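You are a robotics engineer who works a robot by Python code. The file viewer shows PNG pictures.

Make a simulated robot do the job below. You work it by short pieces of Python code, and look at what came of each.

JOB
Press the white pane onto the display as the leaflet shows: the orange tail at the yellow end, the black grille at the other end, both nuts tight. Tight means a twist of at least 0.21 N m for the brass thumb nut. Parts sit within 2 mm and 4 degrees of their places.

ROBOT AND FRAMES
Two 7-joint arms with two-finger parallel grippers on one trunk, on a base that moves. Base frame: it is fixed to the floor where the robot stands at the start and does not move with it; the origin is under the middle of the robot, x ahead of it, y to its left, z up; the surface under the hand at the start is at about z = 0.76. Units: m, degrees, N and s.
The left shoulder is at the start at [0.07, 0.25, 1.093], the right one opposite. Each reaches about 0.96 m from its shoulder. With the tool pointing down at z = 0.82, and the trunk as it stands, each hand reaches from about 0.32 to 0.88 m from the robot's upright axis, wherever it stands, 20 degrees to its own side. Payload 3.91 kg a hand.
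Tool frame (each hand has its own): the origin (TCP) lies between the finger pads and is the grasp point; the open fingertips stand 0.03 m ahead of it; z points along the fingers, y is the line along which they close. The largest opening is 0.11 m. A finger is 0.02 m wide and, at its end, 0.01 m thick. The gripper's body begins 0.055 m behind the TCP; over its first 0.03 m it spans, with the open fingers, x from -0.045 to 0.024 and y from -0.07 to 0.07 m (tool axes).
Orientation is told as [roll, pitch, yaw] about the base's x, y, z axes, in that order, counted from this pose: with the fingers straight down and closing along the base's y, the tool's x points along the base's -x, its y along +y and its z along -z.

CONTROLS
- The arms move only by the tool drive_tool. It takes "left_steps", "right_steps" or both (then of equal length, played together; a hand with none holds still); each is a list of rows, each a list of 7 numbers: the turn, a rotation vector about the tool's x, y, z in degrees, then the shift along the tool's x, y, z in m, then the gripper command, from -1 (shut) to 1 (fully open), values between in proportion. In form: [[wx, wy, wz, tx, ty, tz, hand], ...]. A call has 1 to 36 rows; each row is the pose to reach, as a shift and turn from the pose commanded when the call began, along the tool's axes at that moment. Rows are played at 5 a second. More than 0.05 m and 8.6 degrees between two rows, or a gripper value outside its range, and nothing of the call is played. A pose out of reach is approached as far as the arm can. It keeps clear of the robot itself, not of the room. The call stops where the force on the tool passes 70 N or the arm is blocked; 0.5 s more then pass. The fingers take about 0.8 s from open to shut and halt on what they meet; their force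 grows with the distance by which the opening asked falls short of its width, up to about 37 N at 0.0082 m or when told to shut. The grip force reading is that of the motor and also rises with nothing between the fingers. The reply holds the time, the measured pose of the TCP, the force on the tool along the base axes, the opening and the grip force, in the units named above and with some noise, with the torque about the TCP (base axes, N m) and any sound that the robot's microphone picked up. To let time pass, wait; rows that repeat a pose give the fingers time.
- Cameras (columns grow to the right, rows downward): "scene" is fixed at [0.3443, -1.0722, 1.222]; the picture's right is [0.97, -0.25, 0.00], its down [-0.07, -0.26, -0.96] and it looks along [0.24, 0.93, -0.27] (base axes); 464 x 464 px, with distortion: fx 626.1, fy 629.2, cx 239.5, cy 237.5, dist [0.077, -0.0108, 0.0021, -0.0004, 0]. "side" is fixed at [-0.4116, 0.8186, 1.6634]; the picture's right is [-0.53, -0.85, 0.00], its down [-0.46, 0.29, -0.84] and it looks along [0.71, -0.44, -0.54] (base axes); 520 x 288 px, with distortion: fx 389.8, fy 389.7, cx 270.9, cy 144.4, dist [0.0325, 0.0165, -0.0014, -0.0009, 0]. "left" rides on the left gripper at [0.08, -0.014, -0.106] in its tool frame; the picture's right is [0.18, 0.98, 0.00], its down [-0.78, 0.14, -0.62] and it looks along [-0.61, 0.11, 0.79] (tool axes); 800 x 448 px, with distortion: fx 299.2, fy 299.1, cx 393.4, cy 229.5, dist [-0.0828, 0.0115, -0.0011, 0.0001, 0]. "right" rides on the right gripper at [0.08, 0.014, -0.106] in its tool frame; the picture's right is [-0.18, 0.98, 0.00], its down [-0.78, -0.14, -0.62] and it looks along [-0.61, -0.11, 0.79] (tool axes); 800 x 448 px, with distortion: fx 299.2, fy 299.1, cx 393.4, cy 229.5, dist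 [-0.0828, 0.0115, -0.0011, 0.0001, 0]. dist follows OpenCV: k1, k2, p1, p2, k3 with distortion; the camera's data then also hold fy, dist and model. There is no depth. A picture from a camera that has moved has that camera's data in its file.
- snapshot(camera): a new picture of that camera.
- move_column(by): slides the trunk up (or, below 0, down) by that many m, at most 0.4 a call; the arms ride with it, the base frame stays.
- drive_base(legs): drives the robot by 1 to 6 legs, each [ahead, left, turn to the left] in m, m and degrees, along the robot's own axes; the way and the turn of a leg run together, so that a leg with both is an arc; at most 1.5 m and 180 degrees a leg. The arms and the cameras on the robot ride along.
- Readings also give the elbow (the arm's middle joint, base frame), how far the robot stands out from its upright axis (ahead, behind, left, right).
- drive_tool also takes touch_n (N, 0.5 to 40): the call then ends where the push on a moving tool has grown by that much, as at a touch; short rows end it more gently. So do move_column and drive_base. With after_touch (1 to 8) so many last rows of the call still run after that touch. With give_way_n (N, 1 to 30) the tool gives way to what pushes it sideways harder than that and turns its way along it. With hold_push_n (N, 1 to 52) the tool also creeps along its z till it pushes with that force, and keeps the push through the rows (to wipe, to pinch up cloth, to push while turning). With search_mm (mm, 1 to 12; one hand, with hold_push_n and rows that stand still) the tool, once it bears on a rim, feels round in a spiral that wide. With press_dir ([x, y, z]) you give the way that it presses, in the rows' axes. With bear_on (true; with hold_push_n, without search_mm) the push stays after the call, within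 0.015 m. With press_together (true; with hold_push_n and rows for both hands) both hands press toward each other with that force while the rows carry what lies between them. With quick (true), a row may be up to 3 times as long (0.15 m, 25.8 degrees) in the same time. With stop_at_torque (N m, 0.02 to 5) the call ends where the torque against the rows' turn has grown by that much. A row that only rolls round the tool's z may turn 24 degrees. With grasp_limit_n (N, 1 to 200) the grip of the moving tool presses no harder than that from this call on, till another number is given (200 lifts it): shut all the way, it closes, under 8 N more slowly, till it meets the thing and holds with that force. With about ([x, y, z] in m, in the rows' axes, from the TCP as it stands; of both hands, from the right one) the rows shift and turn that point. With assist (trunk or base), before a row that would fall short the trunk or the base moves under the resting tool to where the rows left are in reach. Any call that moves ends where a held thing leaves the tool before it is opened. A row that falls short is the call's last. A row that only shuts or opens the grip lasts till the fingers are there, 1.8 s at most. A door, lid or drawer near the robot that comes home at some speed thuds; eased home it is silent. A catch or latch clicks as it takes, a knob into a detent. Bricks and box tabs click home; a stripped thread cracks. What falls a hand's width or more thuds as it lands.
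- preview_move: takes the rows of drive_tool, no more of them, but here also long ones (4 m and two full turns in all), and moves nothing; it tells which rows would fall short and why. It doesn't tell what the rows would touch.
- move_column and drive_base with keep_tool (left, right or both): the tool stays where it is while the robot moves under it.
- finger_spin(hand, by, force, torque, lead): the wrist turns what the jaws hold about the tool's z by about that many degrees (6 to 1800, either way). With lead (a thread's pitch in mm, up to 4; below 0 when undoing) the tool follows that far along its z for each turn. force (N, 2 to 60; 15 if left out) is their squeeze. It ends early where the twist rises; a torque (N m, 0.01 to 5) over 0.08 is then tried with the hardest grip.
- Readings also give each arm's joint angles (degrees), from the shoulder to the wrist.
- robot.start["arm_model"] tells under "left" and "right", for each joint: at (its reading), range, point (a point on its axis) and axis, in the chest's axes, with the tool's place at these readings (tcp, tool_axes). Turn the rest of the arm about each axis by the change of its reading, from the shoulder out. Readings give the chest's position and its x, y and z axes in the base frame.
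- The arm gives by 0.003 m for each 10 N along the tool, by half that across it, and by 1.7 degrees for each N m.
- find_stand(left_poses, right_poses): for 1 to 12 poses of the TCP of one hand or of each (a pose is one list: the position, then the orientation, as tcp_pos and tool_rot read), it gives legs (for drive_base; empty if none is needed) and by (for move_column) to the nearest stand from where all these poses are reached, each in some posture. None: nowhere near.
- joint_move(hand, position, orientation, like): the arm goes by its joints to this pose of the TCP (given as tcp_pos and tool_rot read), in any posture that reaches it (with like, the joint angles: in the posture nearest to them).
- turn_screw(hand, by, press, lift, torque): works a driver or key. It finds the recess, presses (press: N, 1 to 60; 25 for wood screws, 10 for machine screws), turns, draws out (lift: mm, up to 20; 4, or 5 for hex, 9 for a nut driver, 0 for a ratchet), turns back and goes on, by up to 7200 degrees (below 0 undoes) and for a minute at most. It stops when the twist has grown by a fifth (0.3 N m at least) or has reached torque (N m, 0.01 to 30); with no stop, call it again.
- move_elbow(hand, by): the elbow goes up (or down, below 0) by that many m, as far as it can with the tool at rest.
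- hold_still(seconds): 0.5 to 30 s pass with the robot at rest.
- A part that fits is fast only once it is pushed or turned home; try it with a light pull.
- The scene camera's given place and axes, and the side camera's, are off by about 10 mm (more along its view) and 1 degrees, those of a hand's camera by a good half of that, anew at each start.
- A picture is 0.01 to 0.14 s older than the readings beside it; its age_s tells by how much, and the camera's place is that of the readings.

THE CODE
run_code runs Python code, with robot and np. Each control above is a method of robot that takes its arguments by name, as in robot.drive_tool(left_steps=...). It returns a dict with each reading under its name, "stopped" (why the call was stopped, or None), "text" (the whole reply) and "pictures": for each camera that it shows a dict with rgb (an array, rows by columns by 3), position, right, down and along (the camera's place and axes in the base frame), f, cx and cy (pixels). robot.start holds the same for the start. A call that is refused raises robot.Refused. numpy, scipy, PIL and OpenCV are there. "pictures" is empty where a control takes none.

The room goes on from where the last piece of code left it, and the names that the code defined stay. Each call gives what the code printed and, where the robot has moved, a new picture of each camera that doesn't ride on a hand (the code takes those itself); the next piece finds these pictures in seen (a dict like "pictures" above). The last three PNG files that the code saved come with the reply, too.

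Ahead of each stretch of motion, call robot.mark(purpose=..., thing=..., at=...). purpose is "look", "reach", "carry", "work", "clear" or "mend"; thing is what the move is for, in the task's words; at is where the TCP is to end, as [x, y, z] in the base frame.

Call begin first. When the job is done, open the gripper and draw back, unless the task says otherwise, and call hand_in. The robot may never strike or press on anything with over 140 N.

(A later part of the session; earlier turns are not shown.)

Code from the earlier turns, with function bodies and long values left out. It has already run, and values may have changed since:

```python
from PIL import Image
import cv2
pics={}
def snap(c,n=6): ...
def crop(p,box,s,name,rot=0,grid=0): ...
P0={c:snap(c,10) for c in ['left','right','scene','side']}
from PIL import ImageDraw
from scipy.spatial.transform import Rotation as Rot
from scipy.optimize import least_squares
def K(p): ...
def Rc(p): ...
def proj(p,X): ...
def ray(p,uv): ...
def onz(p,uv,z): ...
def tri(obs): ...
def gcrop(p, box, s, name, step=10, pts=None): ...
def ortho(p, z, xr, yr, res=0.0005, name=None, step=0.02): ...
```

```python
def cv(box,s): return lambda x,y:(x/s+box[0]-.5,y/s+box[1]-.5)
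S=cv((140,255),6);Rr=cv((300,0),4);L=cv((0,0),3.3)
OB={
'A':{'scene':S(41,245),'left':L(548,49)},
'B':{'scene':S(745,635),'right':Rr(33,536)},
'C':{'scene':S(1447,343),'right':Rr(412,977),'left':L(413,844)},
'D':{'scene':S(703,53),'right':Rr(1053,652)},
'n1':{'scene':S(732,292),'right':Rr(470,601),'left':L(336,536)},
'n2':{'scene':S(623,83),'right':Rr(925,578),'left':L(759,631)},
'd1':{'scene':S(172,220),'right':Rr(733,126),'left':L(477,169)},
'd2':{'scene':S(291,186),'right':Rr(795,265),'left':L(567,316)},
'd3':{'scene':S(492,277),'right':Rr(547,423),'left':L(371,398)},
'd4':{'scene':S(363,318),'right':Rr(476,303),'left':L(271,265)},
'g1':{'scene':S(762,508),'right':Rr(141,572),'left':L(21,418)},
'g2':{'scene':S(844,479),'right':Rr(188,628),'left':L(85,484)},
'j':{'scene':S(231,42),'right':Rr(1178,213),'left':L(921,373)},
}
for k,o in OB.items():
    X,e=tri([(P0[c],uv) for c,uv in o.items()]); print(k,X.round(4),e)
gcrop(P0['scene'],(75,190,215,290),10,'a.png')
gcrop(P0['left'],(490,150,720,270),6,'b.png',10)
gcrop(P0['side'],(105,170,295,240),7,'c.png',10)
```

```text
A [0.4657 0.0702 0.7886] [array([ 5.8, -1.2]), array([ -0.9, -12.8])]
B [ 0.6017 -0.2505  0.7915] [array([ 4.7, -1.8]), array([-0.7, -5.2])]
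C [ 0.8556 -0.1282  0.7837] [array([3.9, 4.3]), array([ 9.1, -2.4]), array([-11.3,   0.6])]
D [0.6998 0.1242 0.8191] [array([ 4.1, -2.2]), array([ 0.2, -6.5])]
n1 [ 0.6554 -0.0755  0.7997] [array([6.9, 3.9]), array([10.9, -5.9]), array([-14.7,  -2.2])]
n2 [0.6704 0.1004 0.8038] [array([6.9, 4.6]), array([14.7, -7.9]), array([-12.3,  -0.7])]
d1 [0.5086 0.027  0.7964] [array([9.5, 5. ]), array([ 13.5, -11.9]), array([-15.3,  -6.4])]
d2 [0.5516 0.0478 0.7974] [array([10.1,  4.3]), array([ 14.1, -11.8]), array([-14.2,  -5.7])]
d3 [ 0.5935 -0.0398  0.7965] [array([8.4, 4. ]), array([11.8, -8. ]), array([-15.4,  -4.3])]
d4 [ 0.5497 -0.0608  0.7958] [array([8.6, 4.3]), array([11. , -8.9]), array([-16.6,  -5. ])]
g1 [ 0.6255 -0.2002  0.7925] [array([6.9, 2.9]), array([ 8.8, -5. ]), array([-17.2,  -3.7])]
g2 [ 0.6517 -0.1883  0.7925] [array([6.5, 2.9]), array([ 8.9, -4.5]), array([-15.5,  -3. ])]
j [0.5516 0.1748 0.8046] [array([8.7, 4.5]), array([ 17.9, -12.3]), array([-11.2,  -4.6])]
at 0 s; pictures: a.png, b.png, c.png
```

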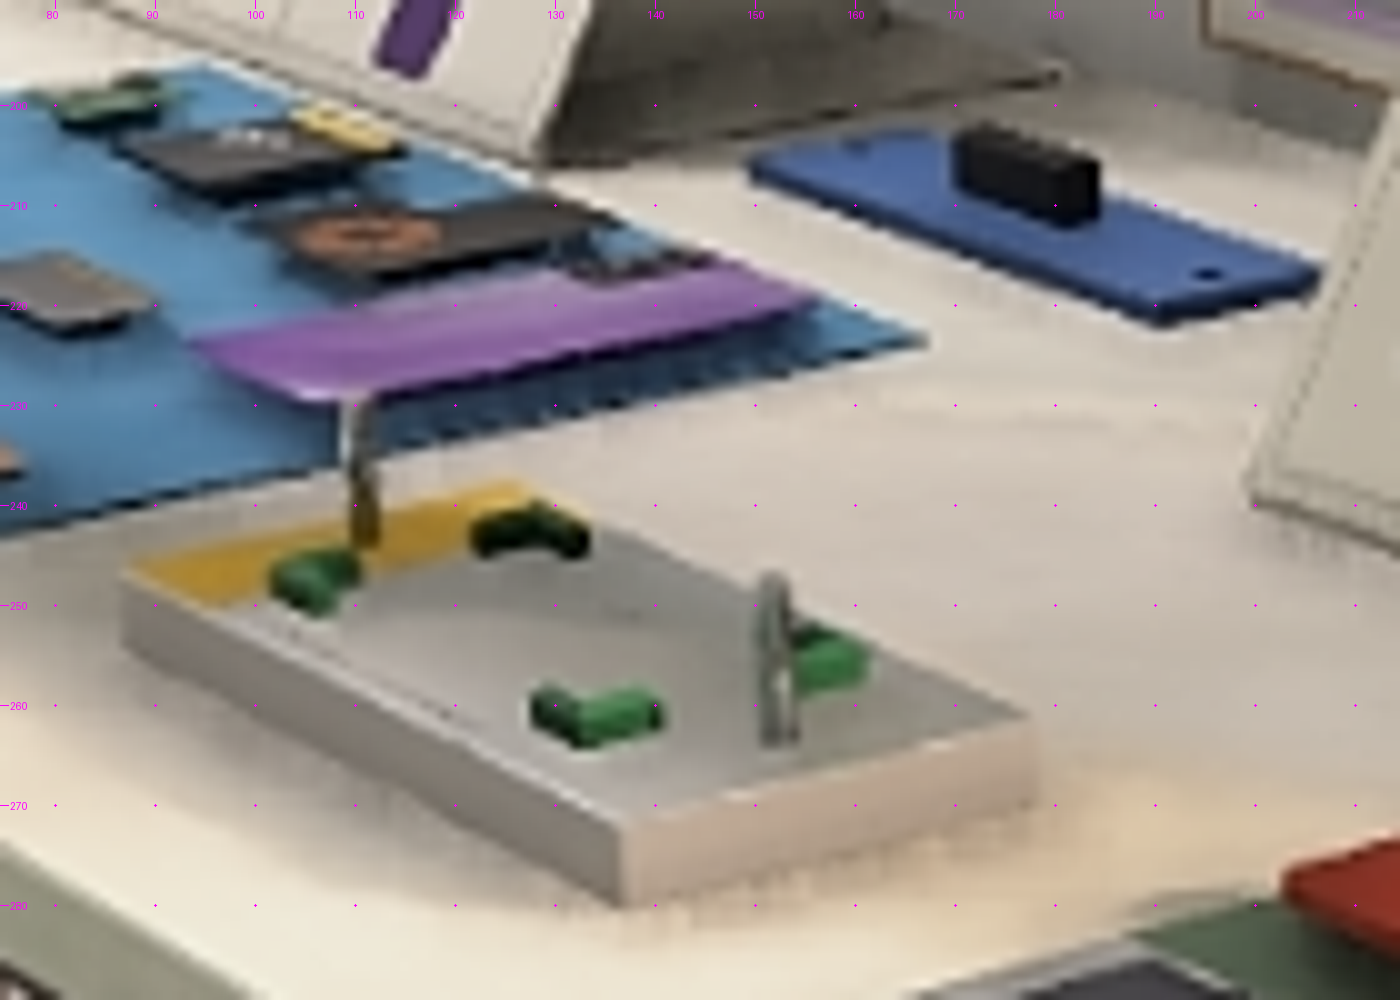

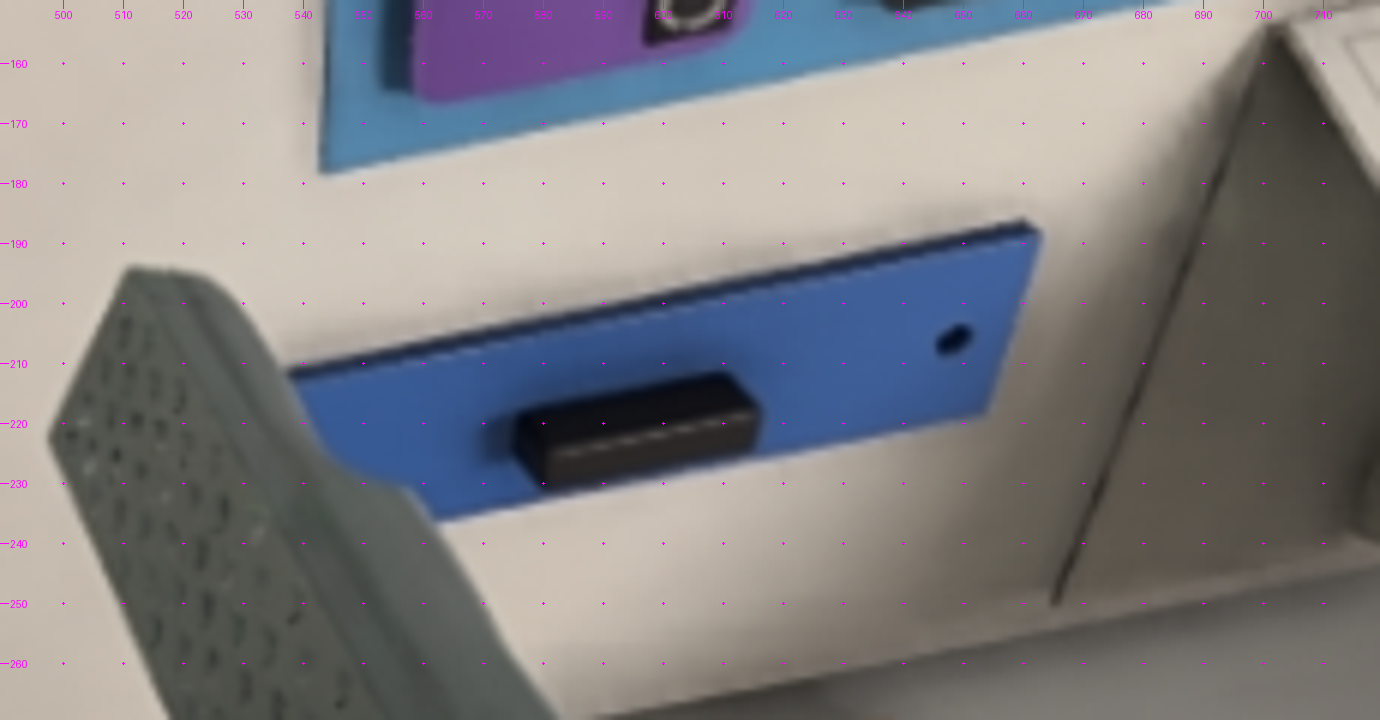

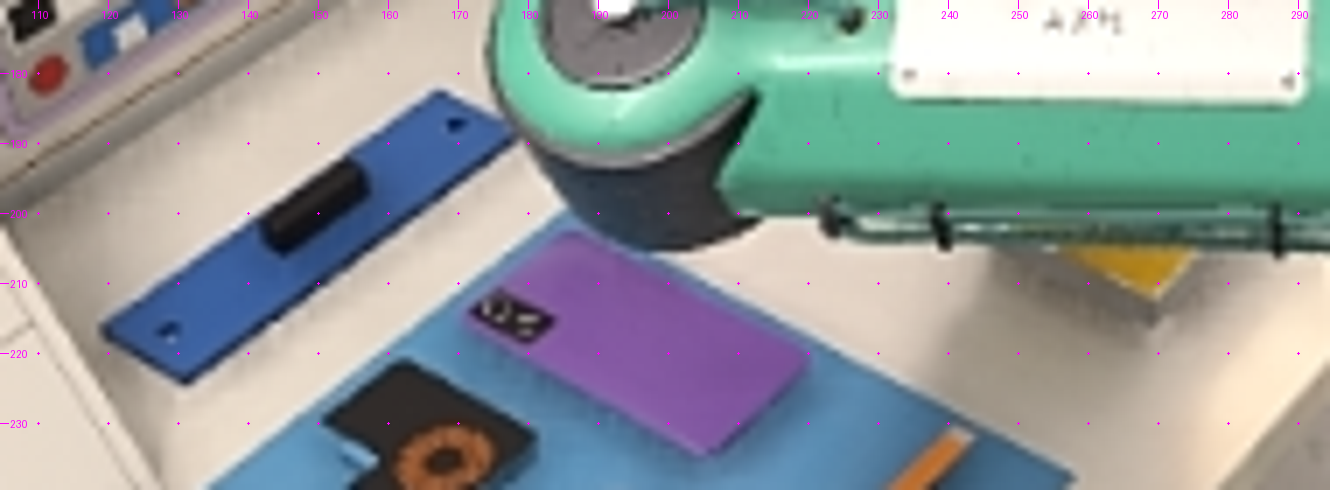

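```python
Sd=cv((170,70),6);Sd2=cv((105,170),7);S2=cv((75,190),10);L2=cv((490,150),6)
OB['D']['side']=Sd(540,471);OB['C']['side']=Sd(786,273);OB['B']['side']=Sd(1122,383)
OB['n1']['side']=Sd(890,399);OB['n2']['side']=Sd(658,461);OB['d3']['side']=Sd(905,460);OB['d4']['side']=Sd(974,487)
OB['hp']={'side':Sd2(168,331),'scene':S2(857,148),'left':L2(954,339)}
OB['hm']={'side':Sd2(456,125),'scene':S2(1208,273)}
OB['jnp']={'side':Sd2(1153,299),'scene':S2(119,570)}
OB['jfp']={'left':L(1528,201),'scene':S2(515,481)}
OB['jnm']={'left':L(777,58),'scene':S2(620,826)}
OB['j']['scene']=S2(1035,715)
OB['bm']={'left':L2(320,174),'scene':S2(930,340)}
cams=['left','right','scene','side']
def adj(p,v):
    q=dict(p); R=Rc(p); q['position']=p['position']+R@v[:3]
    R2=R@Rot.from_rotvec(v[3:6]).as_matrix()
    q['right'],q['down'],q['along']=R2.T
    if len(v)>6: q['f']=p['f']*(1+v[6]); q['fy']=p['fy']*(1+v[6])
    return q
names=list(OB)
X0=np.array([tri([(P0[c],uv) for c,uv in OB[k].items()])[0] for k in names])
def res(x,fs=1e-4):
    r=[];C={}
    for i,c in enumerate(cams):
        v=x[i*7:i*7+7]; C[c]=adj(P0[c],v)
        k=.6 if i<2 else 1
        r+=list(v[:3]/(k*.01))+list(v[3:6]/(k*np.radians(1)))+[v[6]/fs]
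    X=x[28:].reshape(-1,3)
    for k,Xk in zip(names,X):
        for c,uv in OB[k].items(): r+=list((proj(C[c],Xk)[0]-uv)/.4)
    zs=np.array([X[names.index(k),2] for k in ['A','B','C','D','bm']]); r+=list((zs-zs.mean())/.0003)
    zs=np.array([X[names.index(k),2] for k in ['j','jnp','jfp','jnm']]); r+=list((zs-zs.mean())/.0003)
    return np.array(r)
np.set_printoptions(suppress=True,precision=4,linewidth=160)
for fs in [1e-4,0.02]:
    s=least_squares(res,np.r_[np.zeros(28),X0.ravel()],args=(fs,),x_scale=.01)
    print('cost',s.cost)
    for i,c in enumerate(cams): print(c,s.x[i*7:i*7+3],np.degrees(s.x[i*7+3:i*7+6]),s.x[i*7+6])
    C={c:adj(P0[c],s.x[i*7:i*7+7]) for i,c in enumerate(cams)}
    for k,X in zip(names,s.x[28:].reshape(-1,3)): print(k,X,[(c,np.round(proj(C[c],X)[0]-uv,1)) for c,uv in OB[k].items()])
```

```text
cost 23.47617950630626
left [-0.0036 -0.0022  0.001 ] [ 0.0443 -0.6617  0.2156] 5.5252036242225534e-09
right [ 0.0071 -0.0019 -0.0043] [ 0.231  -0.2747 -0.768 ] -4.095059855071626e-07
scene [ 0.0078  0.0037 -0.0059] [-1.4058  0.9951  0.2928] -1.510732959355005e-06
side [ 0.0004 -0.0038  0.0024] [-0.9228  0.1051 -0.5399] 2.2390374776061783e-07
A [0.4775 0.0436 0.7597] [('scene', array([-0.,  0.])), ('left', array([0., 0.]))]
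B [ 0.6161 -0.2614  0.7597] [('scene', array([-0.1, -0.1])), ('right', array([-0. ,  0.2])), ('side', array([0.2, 0.2]))]
C [ 0.8741 -0.1443  0.7597] [('scene', array([-0. , -0.1])), ('right', array([-0.1,  0. ])), ('left', array([-0.,  0.])), ('side', array([-0.1,  0.1]))]
D [0.7351 0.1602 0.7598] [('scene', array([0.3, 0.1])), ('right', array([-0.1, -0.3])), ('side', array([-0.3,  0.3]))]
n1 [ 0.6671 -0.0887  0.776 ] [('scene', array([0., 0.])), ('right', array([0.1, 0. ])), ('left', array([ 0., -0.])), ('side', array([ 0.3, -0.1]))]
n2 [0.6852 0.0941 0.7762] [('scene', array([0. , 0.1])), ('right', array([ 0.1, -0.1])), ('left', array([0. , 0.1])), ('side', array([ 0.3, -0.1]))]
d1 [0.5151 0.0186 0.7736] [('scene', array([-0.4,  0.2])), ('right', array([-0. , -0.1])), ('left', array([-0.1,  0.3]))]
d2 [0.5608 0.0396 0.7733] [('scene', array([ 1.4, -0.4])), ('right', array([-0. , -0.6])), ('left', array([ 0.1, -0.4]))]
d3 [ 0.6031 -0.0512  0.773 ] [('scene', array([ 0.4, -0. ])), ('right', array([0.2, 0.2])), ('left', array([-0.1, -0.4])), ('side', array([-0.1,  0.2]))]
d4 [ 0.5569 -0.0726  0.7734] [('scene', array([-0.5,  0.3])), ('right', array([-0.1, -0.1])), ('left', array([-0. ,  0.3])), ('side', array([-0.3, -0.4]))]
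g1 [ 0.6344 -0.2182  0.7714] [('scene', array([-0.2,  0.1])), ('right', array([ 0.1, -0. ])), ('left', array([-0.1,  0.2]))]
g2 [ 0.6617 -0.2061  0.771 ] [('scene', array([-0.1, -0.1])), ('right', array([-0.1,  0.1])), ('left', array([ 0.1, -0. ]))]
j [0.5618 0.1715 0.7778] [('scene', array([-0.2,  0.1])), ('right', array([-0. ,  0.5])), ('left', array([ 0.1, -0.4]))]
hp [0.6066 0.7195 0.7656] [('side', array([-0., -0.])), ('scene', array([-0.2,  0.1])), ('left', array([-0. ,  0.1]))]
hm [0.6795 0.5581 0.765 ] [('side', array([0., 0.])), ('scene', array([ 0., -0.]))]
jnp [0.3796 0.3287 0.7777] [('side', array([ 0.1, -0.1])), ('scene', array([-0. , -0.2]))]
jfp [0.4723 0.3694 0.7778] [('left', array([0. , 0.1])), ('scene', array([-0.1,  0.3]))]
jnm [0.4695 0.1294 0.7777] [('left', array([-0.,  0.])), ('scene', array([-0. , -0.2]))]
bm [0.5975 0.532  0.7597] [('left', array([-0.1,  0.1])), ('scene', array([-0.2, -0.2]))]
cost 22.392648387087906
left [-0.003  -0.0013  0.0006] [ 0.018  -0.6519  0.2531] -0.00025962828472682667
right [ 0.0045 -0.0012 -0.004 ] [ 0.1182 -0.2666 -0.6936] -0.001842338229619261
scene [ 0.008   0.006  -0.0004] [-1.3878  1.1177  0.2856] -0.014464426818596013
side [ 0.0009 -0.0027 -0.0007] [-0.8893  0.0568 -0.4607] -0.004902674725610955
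A [0.4782 0.0423 0.7573] [('scene', array([-0., -0.])), ('left', array([-0.,  0.]))]
B [ 0.6176 -0.265   0.7573] [('scene', array([-0.1, -0. ])), ('right', array([0. , 0.2])), ('side', array([0.1, 0.2]))]
C [ 0.8782 -0.1475  0.7572] [('scene', array([-0. , -0.1])), ('right', array([-0.1,  0. ])), ('left', array([-0.,  0.])), ('side', array([-0. ,  0.1]))]
D [0.7384 0.1597 0.7573] [('scene', array([0.2, 0. ])), ('right', array([-0.1, -0.2])), ('side', array([-0.3,  0.3]))]
n1 [ 0.6693 -0.0912  0.7737] [('scene', array([-0.,  0.])), ('right', array([0.1, 0.1])), ('left', array([ 0., -0.])), ('side', array([ 0.3, -0.1]))]
n2 [0.6879 0.093  0.7738] [('scene', array([-0. ,  0.1])), ('right', array([ 0., -0.])), ('left', array([0.1, 0.1])), ('side', array([ 0.3, -0.1]))]
d1 [0.5162 0.017  0.7712] [('scene', array([-0.4,  0.1])), ('right', array([-0. , -0.1])), ('left', array([-0.1,  0.3]))]
d2 [0.5623 0.0382 0.7708] [('scene', array([ 1.4, -0.4])), ('right', array([-0. , -0.6])), ('left', array([ 0.1, -0.4]))]
d3 [ 0.6049 -0.0534  0.7705] [('scene', array([ 0.4, -0. ])), ('right', array([0.2, 0.2])), ('left', array([-0.1, -0.4])), ('side', array([-0.1,  0.1]))]
d4 [ 0.5582 -0.0749  0.771 ] [('scene', array([-0.5,  0.3])), ('right', array([-0.1, -0.1])), ('left', array([0. , 0.3])), ('side', array([-0.3, -0.4]))]
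g1 [ 0.6362 -0.2216  0.7691] [('scene', array([-0.1,  0.2])), ('right', array([ 0.1, -0. ])), ('left', array([-0.1,  0.2]))]
g2 [ 0.6637 -0.2095  0.7687] [('scene', array([-0.1, -0. ])), ('right', array([-0.1,  0.1])), ('left', array([ 0.1, -0.1]))]
j [0.5634 0.1712 0.7754] [('scene', array([-0.2,  0.1])), ('right', array([-0. ,  0.5])), ('left', array([ 0.1, -0.3]))]
hp [0.6085 0.7237 0.764 ] [('side', array([-0. , -0.1])), ('scene', array([-0.2,  0.1])), ('left', array([-0. ,  0.1]))]
hm [0.6825 0.561  0.7629] [('side', array([-0., -0.])), ('scene', array([-0.,  0.]))]
jnp [0.3793 0.3299 0.7753] [('side', array([0.1, 0. ])), ('scene', array([ 0. , -0.2]))]
jfp [0.4731 0.3709 0.7754] [('left', array([0., 0.])), ('scene', array([-0. ,  0.3]))]
jnm [0.4702 0.1288 0.7753] [('left', array([-0.,  0.])), ('scene', array([-0. , -0.3]))]
bm [0.5996 0.5352 0.7572] [('left', array([-0. ,  0.1])), ('scene', array([-0.2, -0.1]))]
at 0 s; pictures: none, as the robot has not moved
```

```python
s=least_squares(res,np.r_[np.zeros(28),X0.ravel()],args=(1e-4,),x_scale=.01)
CAL={c:s.x[i*7:i*7+6].copy() for i,c in enumerate(cams)}
C0={c:adj(P0[c],CAL[c]) for c in cams}
PT=dict(zip(names,s.x[28:].reshape(-1,3)))
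ortho(C0['right'],0.773,(0.45,0.9),(-0.3,0.2),0.0004,'a.png',0.02)
ortho(C0['left'],0.778,(0.38,0.6),(0.1,0.4),0.00022,'b.png',0.02)
ortho(C0['left'],0.765,(0.38,0.95),(-0.3,0.85),0.0008,'c.png',0.05)
```

```text
at 0 s; pictures: a.png, b.png, c.png
```

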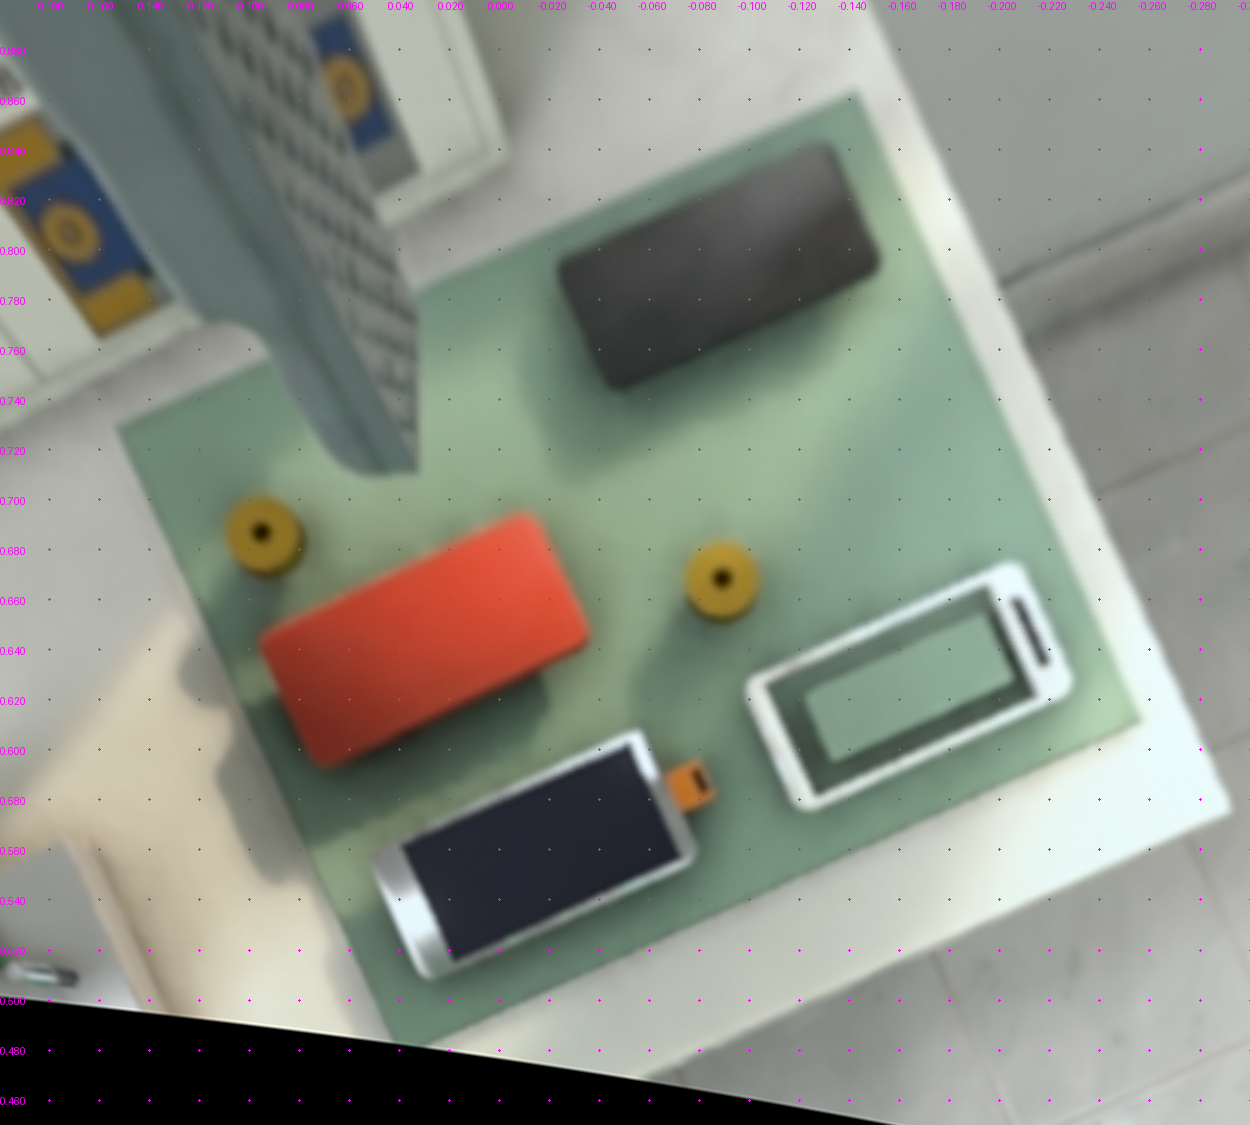

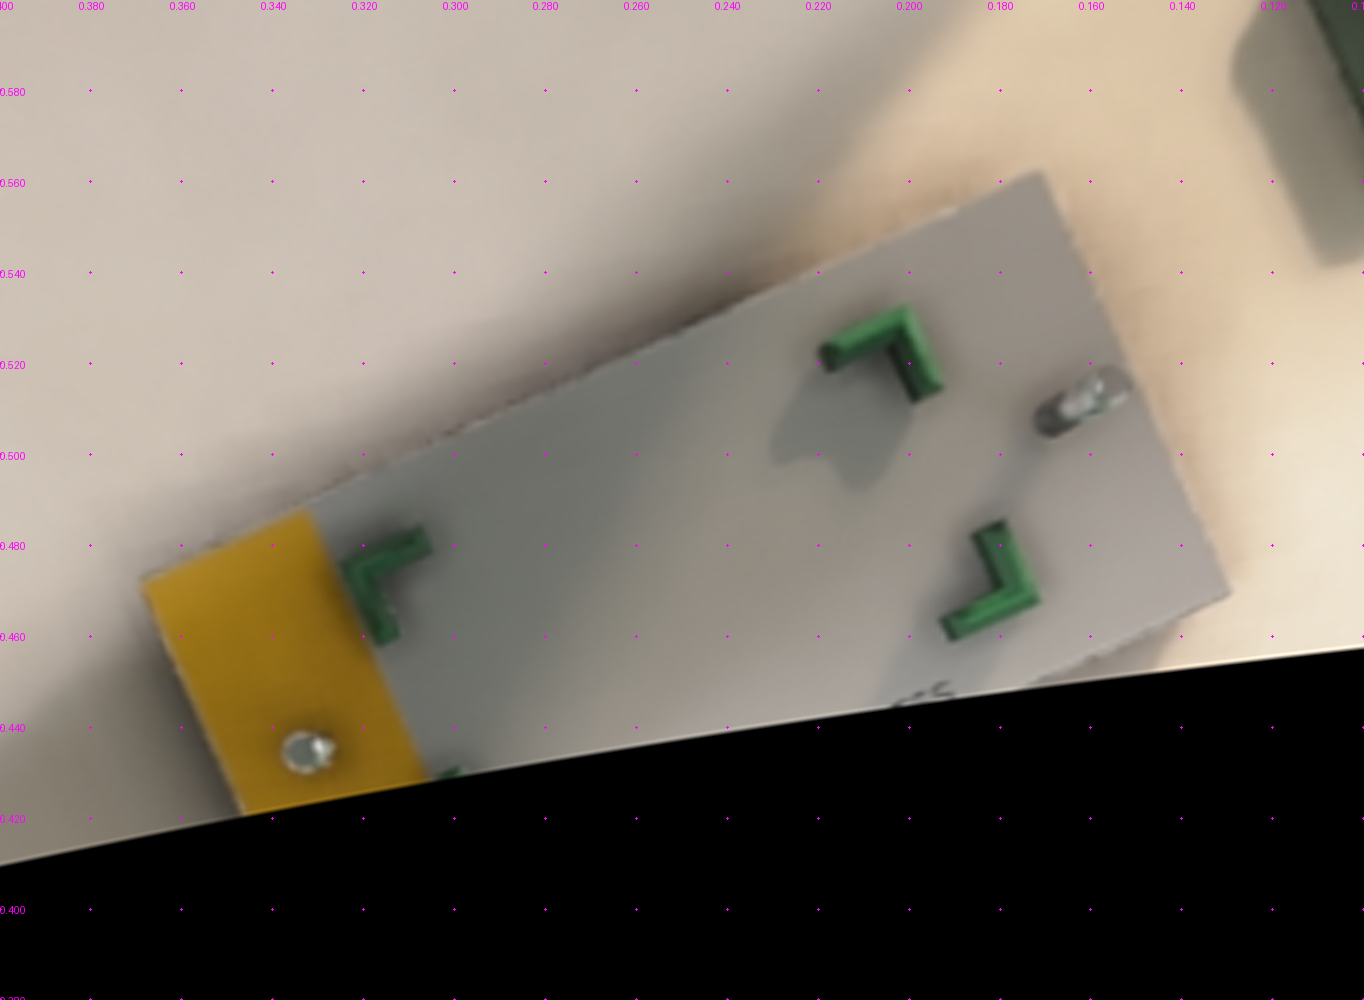

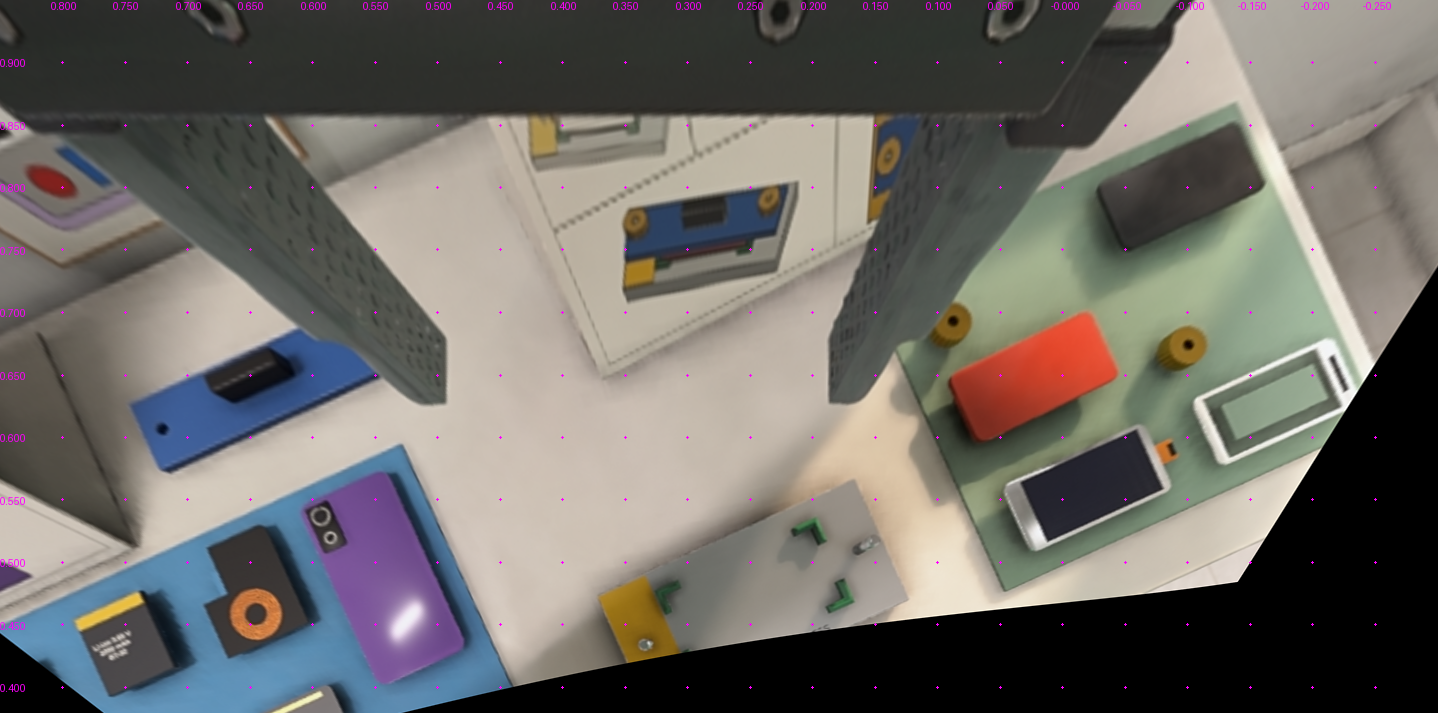

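```python
TH=np.radians(24.3); U=np.array([np.cos(TH),np.sin(TH),0]); V=np.array([-np.sin(TH),np.cos(TH),0]); Z=np.array([0,0,1.])
def uv(X): X=np.array(X); return np.stack([X@U,X@V,X@Z],-1)
def W(u,v,z): return u*U+v*V+z*Z
S3=cv((0,0),3);R2=cv((0,0),2)
print('leaflet BL',uv(tri([(C0['scene'],S3(599,720)),(C0['right'],R2(1397,198)),(C0['left'],R2(848,387))])[0]))
print('leaflet BR',uv(tri([(C0['scene'],S3(1003,853)),(C0['right'],R2(945,451))])[0]))
print('leaflet TL',uv(tri([(C0['scene'],S3(731,379)),(C0['side'],Sd(78,200))])[0]))
print('leaflet2 BR',uv(tri([(C0['scene'],S3(386,620)),(C0['left'],R2(1408,308))])[0]))
print('poster BL',uv(tri([(C0['scene'],S3(584,582)),(C0['left'],R2(1278,541))])[0]))
for k in PT: print(k,uv(PT[k]))
R0=np.diag([-1.,1,-1])
def Rt(rpy): return Rot.from_euler('xyz',rpy,degrees=True).as_matrix()@R0
for h in ['left','right']:
    T=np.array(robot.start[h+'_tcp_pos']);R=Rt(robot.start[h+'_tool_rot'])
    pts=[T+R@np.array([x,y,z]) for x in(-.01,.01) for y in(-.055,.055,-.065,.065) for z in (.03,)]+[T+R@np.array([x,y,z]) for x in(-.01,.01) for y in(-.055,.055) for z in (0,.01,.02)]
    gcrop(P0[h],(210,140,590,290),4,h+'.png',20,proj(C0[h],pts))
print(robot.find_stand(right_poses=[[.793,-.087,.80,0,0,-65.7],[.471,.25,.81,0,0,-65.7],[.558,-.013,.8,0,0,114.3],[.625,-.163,.8,0,0,-65.7],[.435,.332,.82,0,0,-65.7]],left_poses=[[.643,.639,.80,0,0,-65.7],[.471,.25,.83,0,0,-65.7]]))
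```

```text
leaflet BL [0.7455 0.0688 0.7594]
leaflet BR [ 0.7716 -0.3488  0.7611]
leaflet TL [0.8938 0.0784 1.0228]
leaflet2 BR [0.7789 0.4736 0.7582]
poster BL [0.9817 0.4154 0.7781]
A [ 0.4531 -0.1567  0.7597]
B [ 0.454  -0.4917  0.7597]
C [ 0.7373 -0.4912  0.7597]
D [ 0.7359 -0.1565  0.7598]
n1 [ 0.5715 -0.3553  0.776 ]
n2 [ 0.6632 -0.1962  0.7762]
d1 [ 0.4772 -0.195   0.7736]
d2 [ 0.5274 -0.1947  0.7733]
d3 [ 0.5286 -0.2948  0.773 ]
d4 [ 0.4777 -0.2953  0.7734]
g1 [ 0.4884 -0.4599  0.7714]
g2 [ 0.5182 -0.4601  0.771 ]
j [ 0.5826 -0.0748  0.7778]
hp [0.8489 0.4061 0.7656]
hm [0.849 0.229 0.765]
jnp [0.4812 0.1434 0.7777]
jfp [0.5825 0.1423 0.7778]
jnm [ 0.4812 -0.0753  0.7777]
bm [0.7635 0.239  0.7597]
{'stopped': None, 'text': 'legs: [[0.15, 0.15, 0.0]]\nby: 0.0', 'legs': [[0.15, 0.15, 0.0]], 'by': 0.0, 'pictures': {}}
at 0 s; pictures: scene, side, left.png, right.png
```

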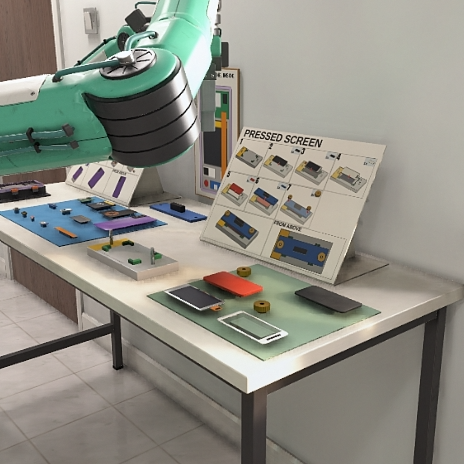

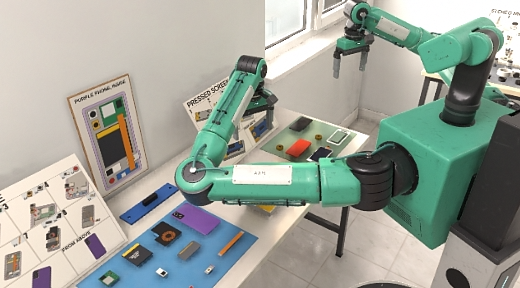

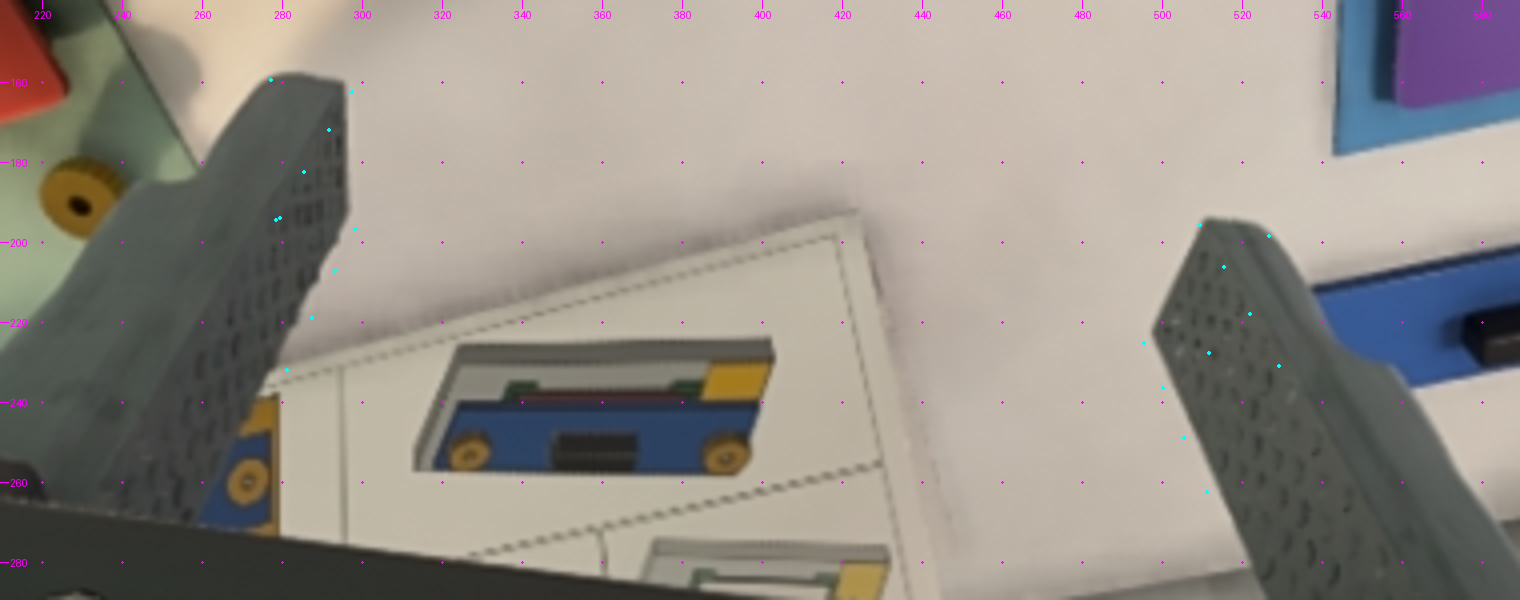

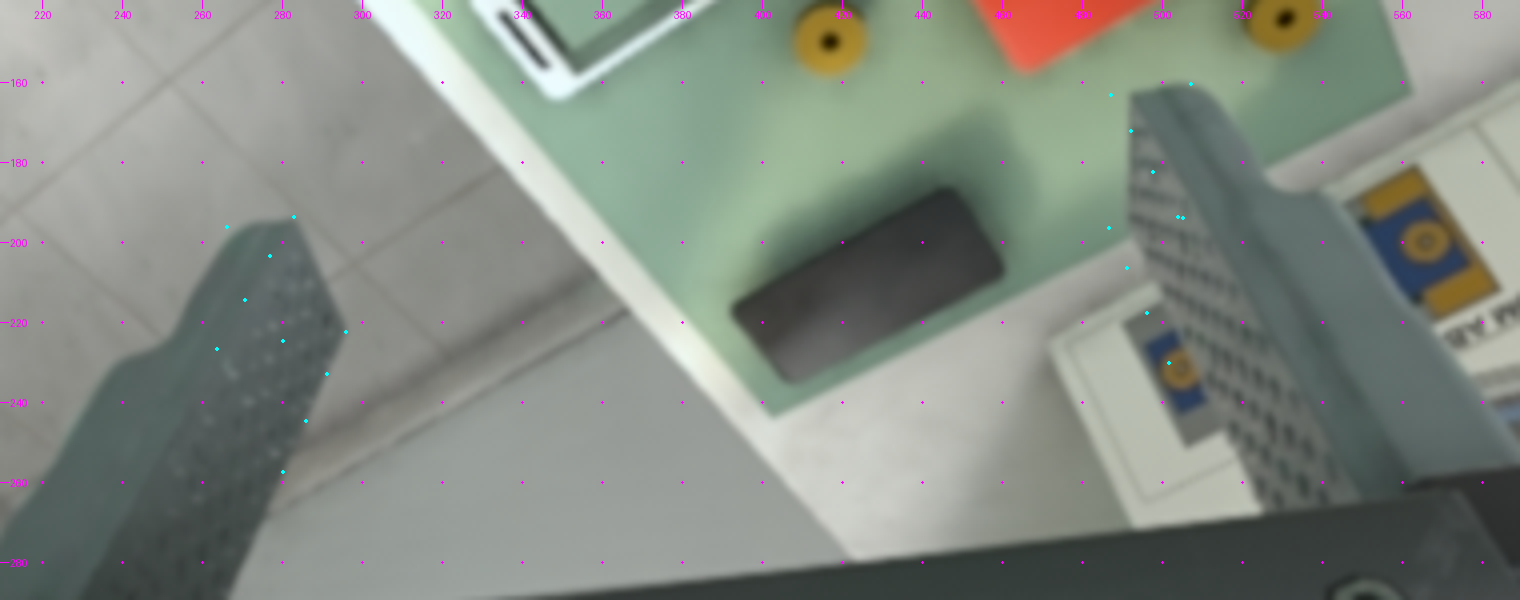

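```python
def fs(h,p): 
    r=robot.find_stand(**{h+'_poses':[p]}); return r['text'].replace('\n',' ')
for nm,p in [('black',[.793,-.087,.80]),('blackH',[.793,-.087,.87]),('jig',[.471,.25,.81]),('jigH',[.471,.25,.9]),('disp',[.558,-.013,.8]),('pane',[.625,-.163,.8]),('red',[.643,.03,.8]),('n1',[.667,-.089,.795]),('n2',[.685,.094,.795]),('studY',[.435,.332,.83]),('studG',[.507,.169,.83]),('plate',[.643,.639,.80])]:
    for h in ['left','right']:
        print(nm,h,[fs(h,p+[0,0,y]) for y in (-65.7,114.3)])
```

```text
black left ['legs: [[0.15, -0.15, 0.0]] by: 0.0', 'legs: [[0.15, -0.15, 0.0]] by: 0.0']
black right ['legs: [[0.15, 0.0, 0.0]] by: 0.0', 'legs: [[0.15, 0.0, 0.0]] by: 0.0']
blackH left ['legs: [[0.15, -0.15, 0.0]] by: 0.0', 'legs: [[0.15, -0.15, 0.0]] by: 0.0']
blackH right ['legs: [[0.15, 0.0, 0.0]] by: 0.0', 'legs: [[0.15, 0.0, 0.0]] by: 0.0']
jig left ['legs: [] by: 0.0', 'legs: [] by: 0.0']
jig right ['legs: [[0.0, 0.075, 0.0]] by: 0.0', 'legs: [[0.0, 0.075, 0.0]] by: 0.0']
jigH left ['legs: [] by: 0.0', 'legs: [] by: 0.0']
jigH right ['legs: [[0.075, 0.0, 0.0]] by: 0.0', 'legs: [[0.075, 0.0, 0.0]] by: 0.0']
disp left ['legs: [] by: 0.0', 'legs: [] by: 0.0']
disp right ['legs: [] by: 0.0', 'legs: [] by: 0.0']
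pane left ['legs: [[0.075, -0.075, 0.0]] by: 0.0', 'legs: [[0.075, -0.075, 0.0]] by: 0.0']
pane right ['legs: [] by: 0.0', 'legs: [] by: 0.0']
red left ['legs: [] by: 0.0', 'legs: [] by: 0.0']
red right ['legs: [[0.075, 0.0, 0.0]] by: 0.0', 'legs: [[0.075, 0.0, 0.0]] by: 0.0']
n1 left ['legs: [[0.075, -0.075, 0.0]] by: 0.0', 'legs: [[0.075, -0.075, 0.0]] by: 0.0']
n1 right ['legs: [] by: -0.1', 'legs: [] by: -0.1']
n2 left ['legs: [[0.075, 0.0, 0.0]] by: 0.0', 'legs: [[0.075, 0.0, 0.0]] by: 0.0']
n2 right ['legs: [[0.075, 0.075, 0.0]] by: 0.0', 'legs: [[0.075, 0.075, 0.0]] by: 0.0']
studY left ['legs: [] by: 0.0', 'legs: [] by: 0.0']
studY right ['legs: [[0.075, 0.075, 0.0]] by: 0.0', 'legs: [[0.075, 0.075, 0.0]] by: 0.0']
studG left ['legs: [] by: 0.0', 'legs: [] by: 0.0']
studG right ['legs: [] by: 0.0', 'legs: [] by: 0.0']
plate left ['legs: [[0.075, 0.075, 0.0]] by: 0.0', 'legs: [[0.075, 0.075, 0.0]] by: 0.0']
plate right ['legs: [[0.15, 0.45, 0.0]] by: 0.0', 'legs: [[0.15, 0.45, 0.0]] by: 0.0']
at 0 s; pictures: scene, side
```

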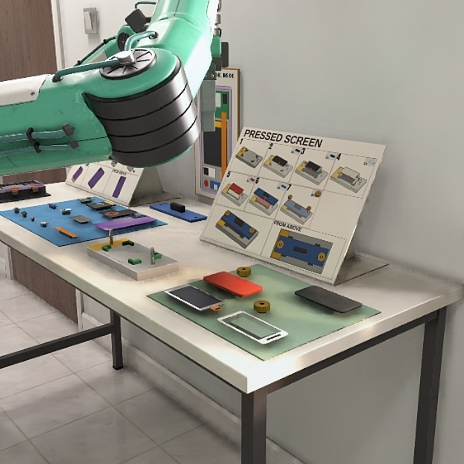

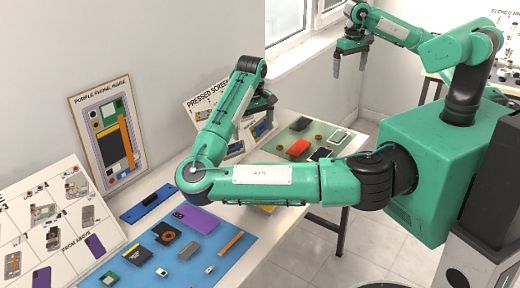

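```python
from scipy.interpolate import PchipInterpolator, CubicSpline
ST={k:v for k,v in robot.start.items() if k not in('pictures','arm_model')}
CMD={h:{'R':Rt([0,0,0]),'g':1.0} for h in('left','right')}
def upd(r):
    for k,v in r.items():
        if k!='pictures': ST[k]=v
    return r
def pos(h): return np.array(ST[h+'_tcp_pos'],float)
def Rm(h): return Rt(ST[h+'_tool_rot'])
def g_of(op): return float(np.clip(op/0.055-1,-1,1))
def rows_from(h,poses,p0=None,R=None):
    R=CMD[h]['R'] if R is None else R; p0=pos(h) if p0 is None else p0
    out=[];prev=np.zeros(3)
    for p,Rr_,g in poses:
        w=Rot.from_matrix(R.T@Rr_).as_rotvec()
        n=np.linalg.norm(w)
        if n>1e-9:
            alt=w*(n-2*np.pi)/n
            if np.linalg.norm(alt-prev)<np.linalg.norm(w-prev): w=alt
        prev=w
        out.append([*np.degrees(w).tolist(),*(R.T@(np.array(p)-p0)).tolist(),float(g)])
    return out
def Ry(y): return Rt([0,0,y])
def pv(h,l):
    r=robot.preview_move(**{h+'_steps':rows_from(h,[(p,Ry(y),1) for p,y in l])}); print(r['text']); return r
r=pv('right',[([.793,-.087,.87],-65.7),([.793,-.087,.797],-65.7),([.793,-.087,.87],-65.7),([.471,.25,.88],-65.7),([.471,.25,.81],-65.7)])
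print(r.keys())
r=pv('right',[([.558,-.013,.88],-65.7),([.558,-.013,.88],-155.7),([.558,-.013,.88],-245.7),([.558,-.013,.8],-245.7)])
r=pv('right',[([.558,-.013,.88],0),([.558,-.013,.88],114.3),([.558,-.013,.8],114.3)])
r=pv('left',[([.643,.639,.9],-65.7),([.643,.639,.8],-65.7),([.643,.639,.9],-65.7),([.471,.25,.9],-65.7),([.471,.25,.82],-65.7)])
r=pv('left',[([.558,-.013,.88],-65.7),([.558,-.013,.8],-65.7),([.5,.1,.88],24.3),([.471,.25,.88],114.3),([.471,.25,.81],114.3)])
```

```text
right hand would fall short: row 4, 5 (row 4: the arm would meet the other arm; short by 0.075 m and 0.0 degrees; the last pose is in reach with the trunk moved by 0.05 m; with assist the robot looks for a place from which the rows are in reach)
dict_keys(['stopped', 'text', 'right hand would fall short', 'pictures'])
every row is in reach
right hand would fall short: row 2, 3 (row 2: joint 7 at its end (1 is at the shoulder); short by 0.001 m and 45.0 degrees; another posture of the arm reaches the last pose; with assist the robot looks for a place from which the rows are in reach)
every row is in reach
left hand would fall short: row 1, 4 (row 1: the arm would meet the other arm; short by 0.004 m and 1.0 degrees; another posture of the arm reaches the last pose; with assist the robot looks for a place from which the rows are in reach)
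at 0 s; pictures: scene, side
```

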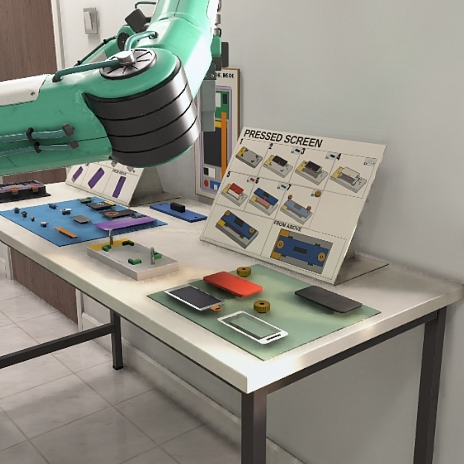

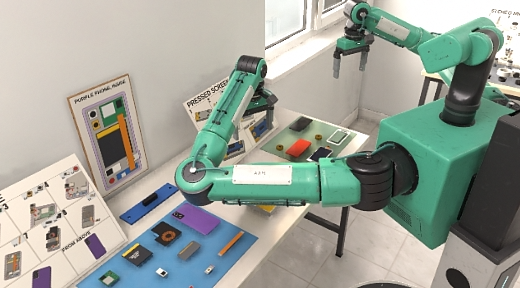

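```python
for h in CMD: CMD[h]['yaw']=0.0; CMD[h]['op']=0.11
def curve(wps,blend=0.05):
    # wps: rows [x,y,z,yaw,opening]; rounded corners
    wps=np.array(wps,float); pts=[wps[0]]
    def line(a,b): 
        for t in np.linspace(0,1,60)[1:]: pts.append(a+(b-a)*t)
    cur=wps[0]
    for i in range(1,len(wps)-1):
        a,b,c=wps[i-1],wps[i],wps[i+1]
        la=np.linalg.norm((b-a)[:3])+1e-9; lc=np.linalg.norm((c-b)[:3])+1e-9
        p=b+(a-b)*min(.5,blend/la); q=b+(c-b)*min(.5,blend/lc)
        line(cur,p)
        for t in np.linspace(0,1,60)[1:]: pts.append((1-t)**2*p+2*t*(1-t)*b+t*t*q)
        cur=q
    line(cur,wps[-1]); return np.array(pts)
def cost_of(pts,vmax,wmax):
    d=np.diff(pts,axis=0); c=((np.linalg.norm(d[:,:3],axis=1)/vmax)**4+(np.abs(d[:,3])/wmax)**4)**.25+1e-9
    return np.r_[0,np.cumsum(c)]
def profile(n,ramp):
    k=np.arange(n)+.5; v=np.minimum(1,np.minimum(k,n-k)/ramp); v=np.sin(v*np.pi/2)**1.3
    return v
def nrows(S,ramp):
    n=2
    while profile(n,ramp).sum()<S: n+=1
    return n
def here(h): return [*pos(h),CMD[h]['yaw'],CMD[h]['op']]
def plan(paths,vmax=0.042,wmax=8.2,ramp=3.0,blend=0.05,nmin=2):
    cs={h:curve([here(h)]+[list(w) for w in wp],blend) for h,wp in paths.items()}
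    ss={h:cost_of(c,vmax,wmax) for h,c in cs.items()}
    n=max(nmin,max(nrows(s[-1],ramp) for s in ss.values()))
    f=np.cumsum(profile(n,ramp)); f/=f[-1]
    return {h:np.array([np.interp(f*ss[h][-1],ss[h],cs[h][:,j]) for j in range(5)]).T for h in cs}
def torows(pl): return {h+'_steps':rows_from(h,[(q[:3],Ry(q[3]),g_of(q[4])) for q in a]) for h,a in pl.items()}
def show(hs=('left','right')):
    print('t',ST['clock'],'stopped:',ST['stopped'],'chest',ST['chest position'])
    for h in hs: print(h,'uvz',uv(pos(h)),'xyz',pos(h),'rot',ST[h+'_tool_rot'],'F',ST[h+'_force'],'T',ST[h+'_wrist_torque'],'op',ST[h+'_opening'],'gf',ST[h+'_grip_force'],'q',ST[h+'_joint angles'])
    known=set(robot.start.keys())
    for l in ST['text'].split('\n'):
        if l.split(':')[0] not in known: print('  >>',l)
def run(pl,dry=False,**kw):
    rw=torows(pl)
    if dry:
        print(len(next(iter(rw.values()))),'rows;',robot.preview_move(**rw)['text']); return
    r=upd(robot.drive_tool(**rw,**kw))
    for h,a in pl.items():
        if r['stopped'] is None or abs(a[-1,3]-CMD[h]['yaw'])<1e-6: y=a[-1,3]
        else:
            ym=ST[h+'_tool_rot'][2]; mid=(a[-1,3]+CMD[h]['yaw'])/2; y=ym+360*np.round((mid-ym)/360)
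        CMD[h].update(yaw=y,R=Ry(y),op=a[-1,4])
    show(list(pl)); return r
def go(paths,dry=False,pk={},**kw): return run(plan(paths,**pk),dry,**kw)
def wp(u,v,z,yaw,op): return [*W(u,v,z),yaw,op]
YW=-65.7
print(uv([.793,-.087,0]))
paths={'right':[wp(.687,-.406,.94,YW,.085),wp(.687,-.406,.865,YW,.08)],'left':[wp(.80,.325,.99,-55,.06),wp(.849,.326,.90,YW,.05)]}
go(paths,dry=True)
robot.mark(purpose='reach',thing='black pad',at=list(W(.687,-.406,.865)))
r=go(paths)
print(r['pictures'].keys())
VIEWS=[]
def view(h,tag,n=5):
    p=snap(h,n); p['cam']=h; p['tag']=tag
    if h in CMD: p['T']=pos(h); p['RT']=Rm(h); p['op']=ST[h+'_opening']
    VIEWS.append(p); return p
for c in cams:
    P0[c]['cam']=c;P0[c]['tag']=c+'0'
    if c in CMD: P0[c]['T']=np.array(robot.start[c+'_tcp_pos']);P0[c]['RT']=Rt(robot.start[c+'_tool_rot']);P0[c]['op']=.11
    VIEWS.append(P0[c])
r1=view('right','r1');l1=view('left','l1')
crop(r1,(0,0,800,448),2,'a.png');crop(l1,(0,0,800,448),2,'b.png')
```

```text
[ 0.6869 -0.4056  0.    ]
14 rows; every row is in reach
t 4.2 stopped: None chest [0.0043, 0.0017, 1.0908]
right uvz [ 0.6864 -0.4065  0.8678] xyz [ 0.7929 -0.088   0.8678] rot [0.0, -0.1, -65.7] F [-0.1, 0.7, 0.4] T [-0.01, -0.02, 0.03] op 0.082 gf 0.0 q [89.6, 6.7, -95.9, 40.2, -85.8, 85.7, -80.8]
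left uvz [0.8498 0.3247 0.8995] xyz [0.6409 0.6456 0.8995] rot [-0.1, 0.0, -65.6] F [-0.2, 0.1, -0.4] T [0.01, 0.02, 0.03] op 0.0498 gf 0.0 q [80.4, 62.6, -72.9, 59.3, 81.7, -94.9, -70.1]
  >> left joints allow a turn about the tool's z of: [100.0, -240.0]
  >> right joints allow a turn about the tool's z of: [250.0, -90.0]
dict_keys([])
at 4 s; pictures: scene, side, a.png, b.png
```

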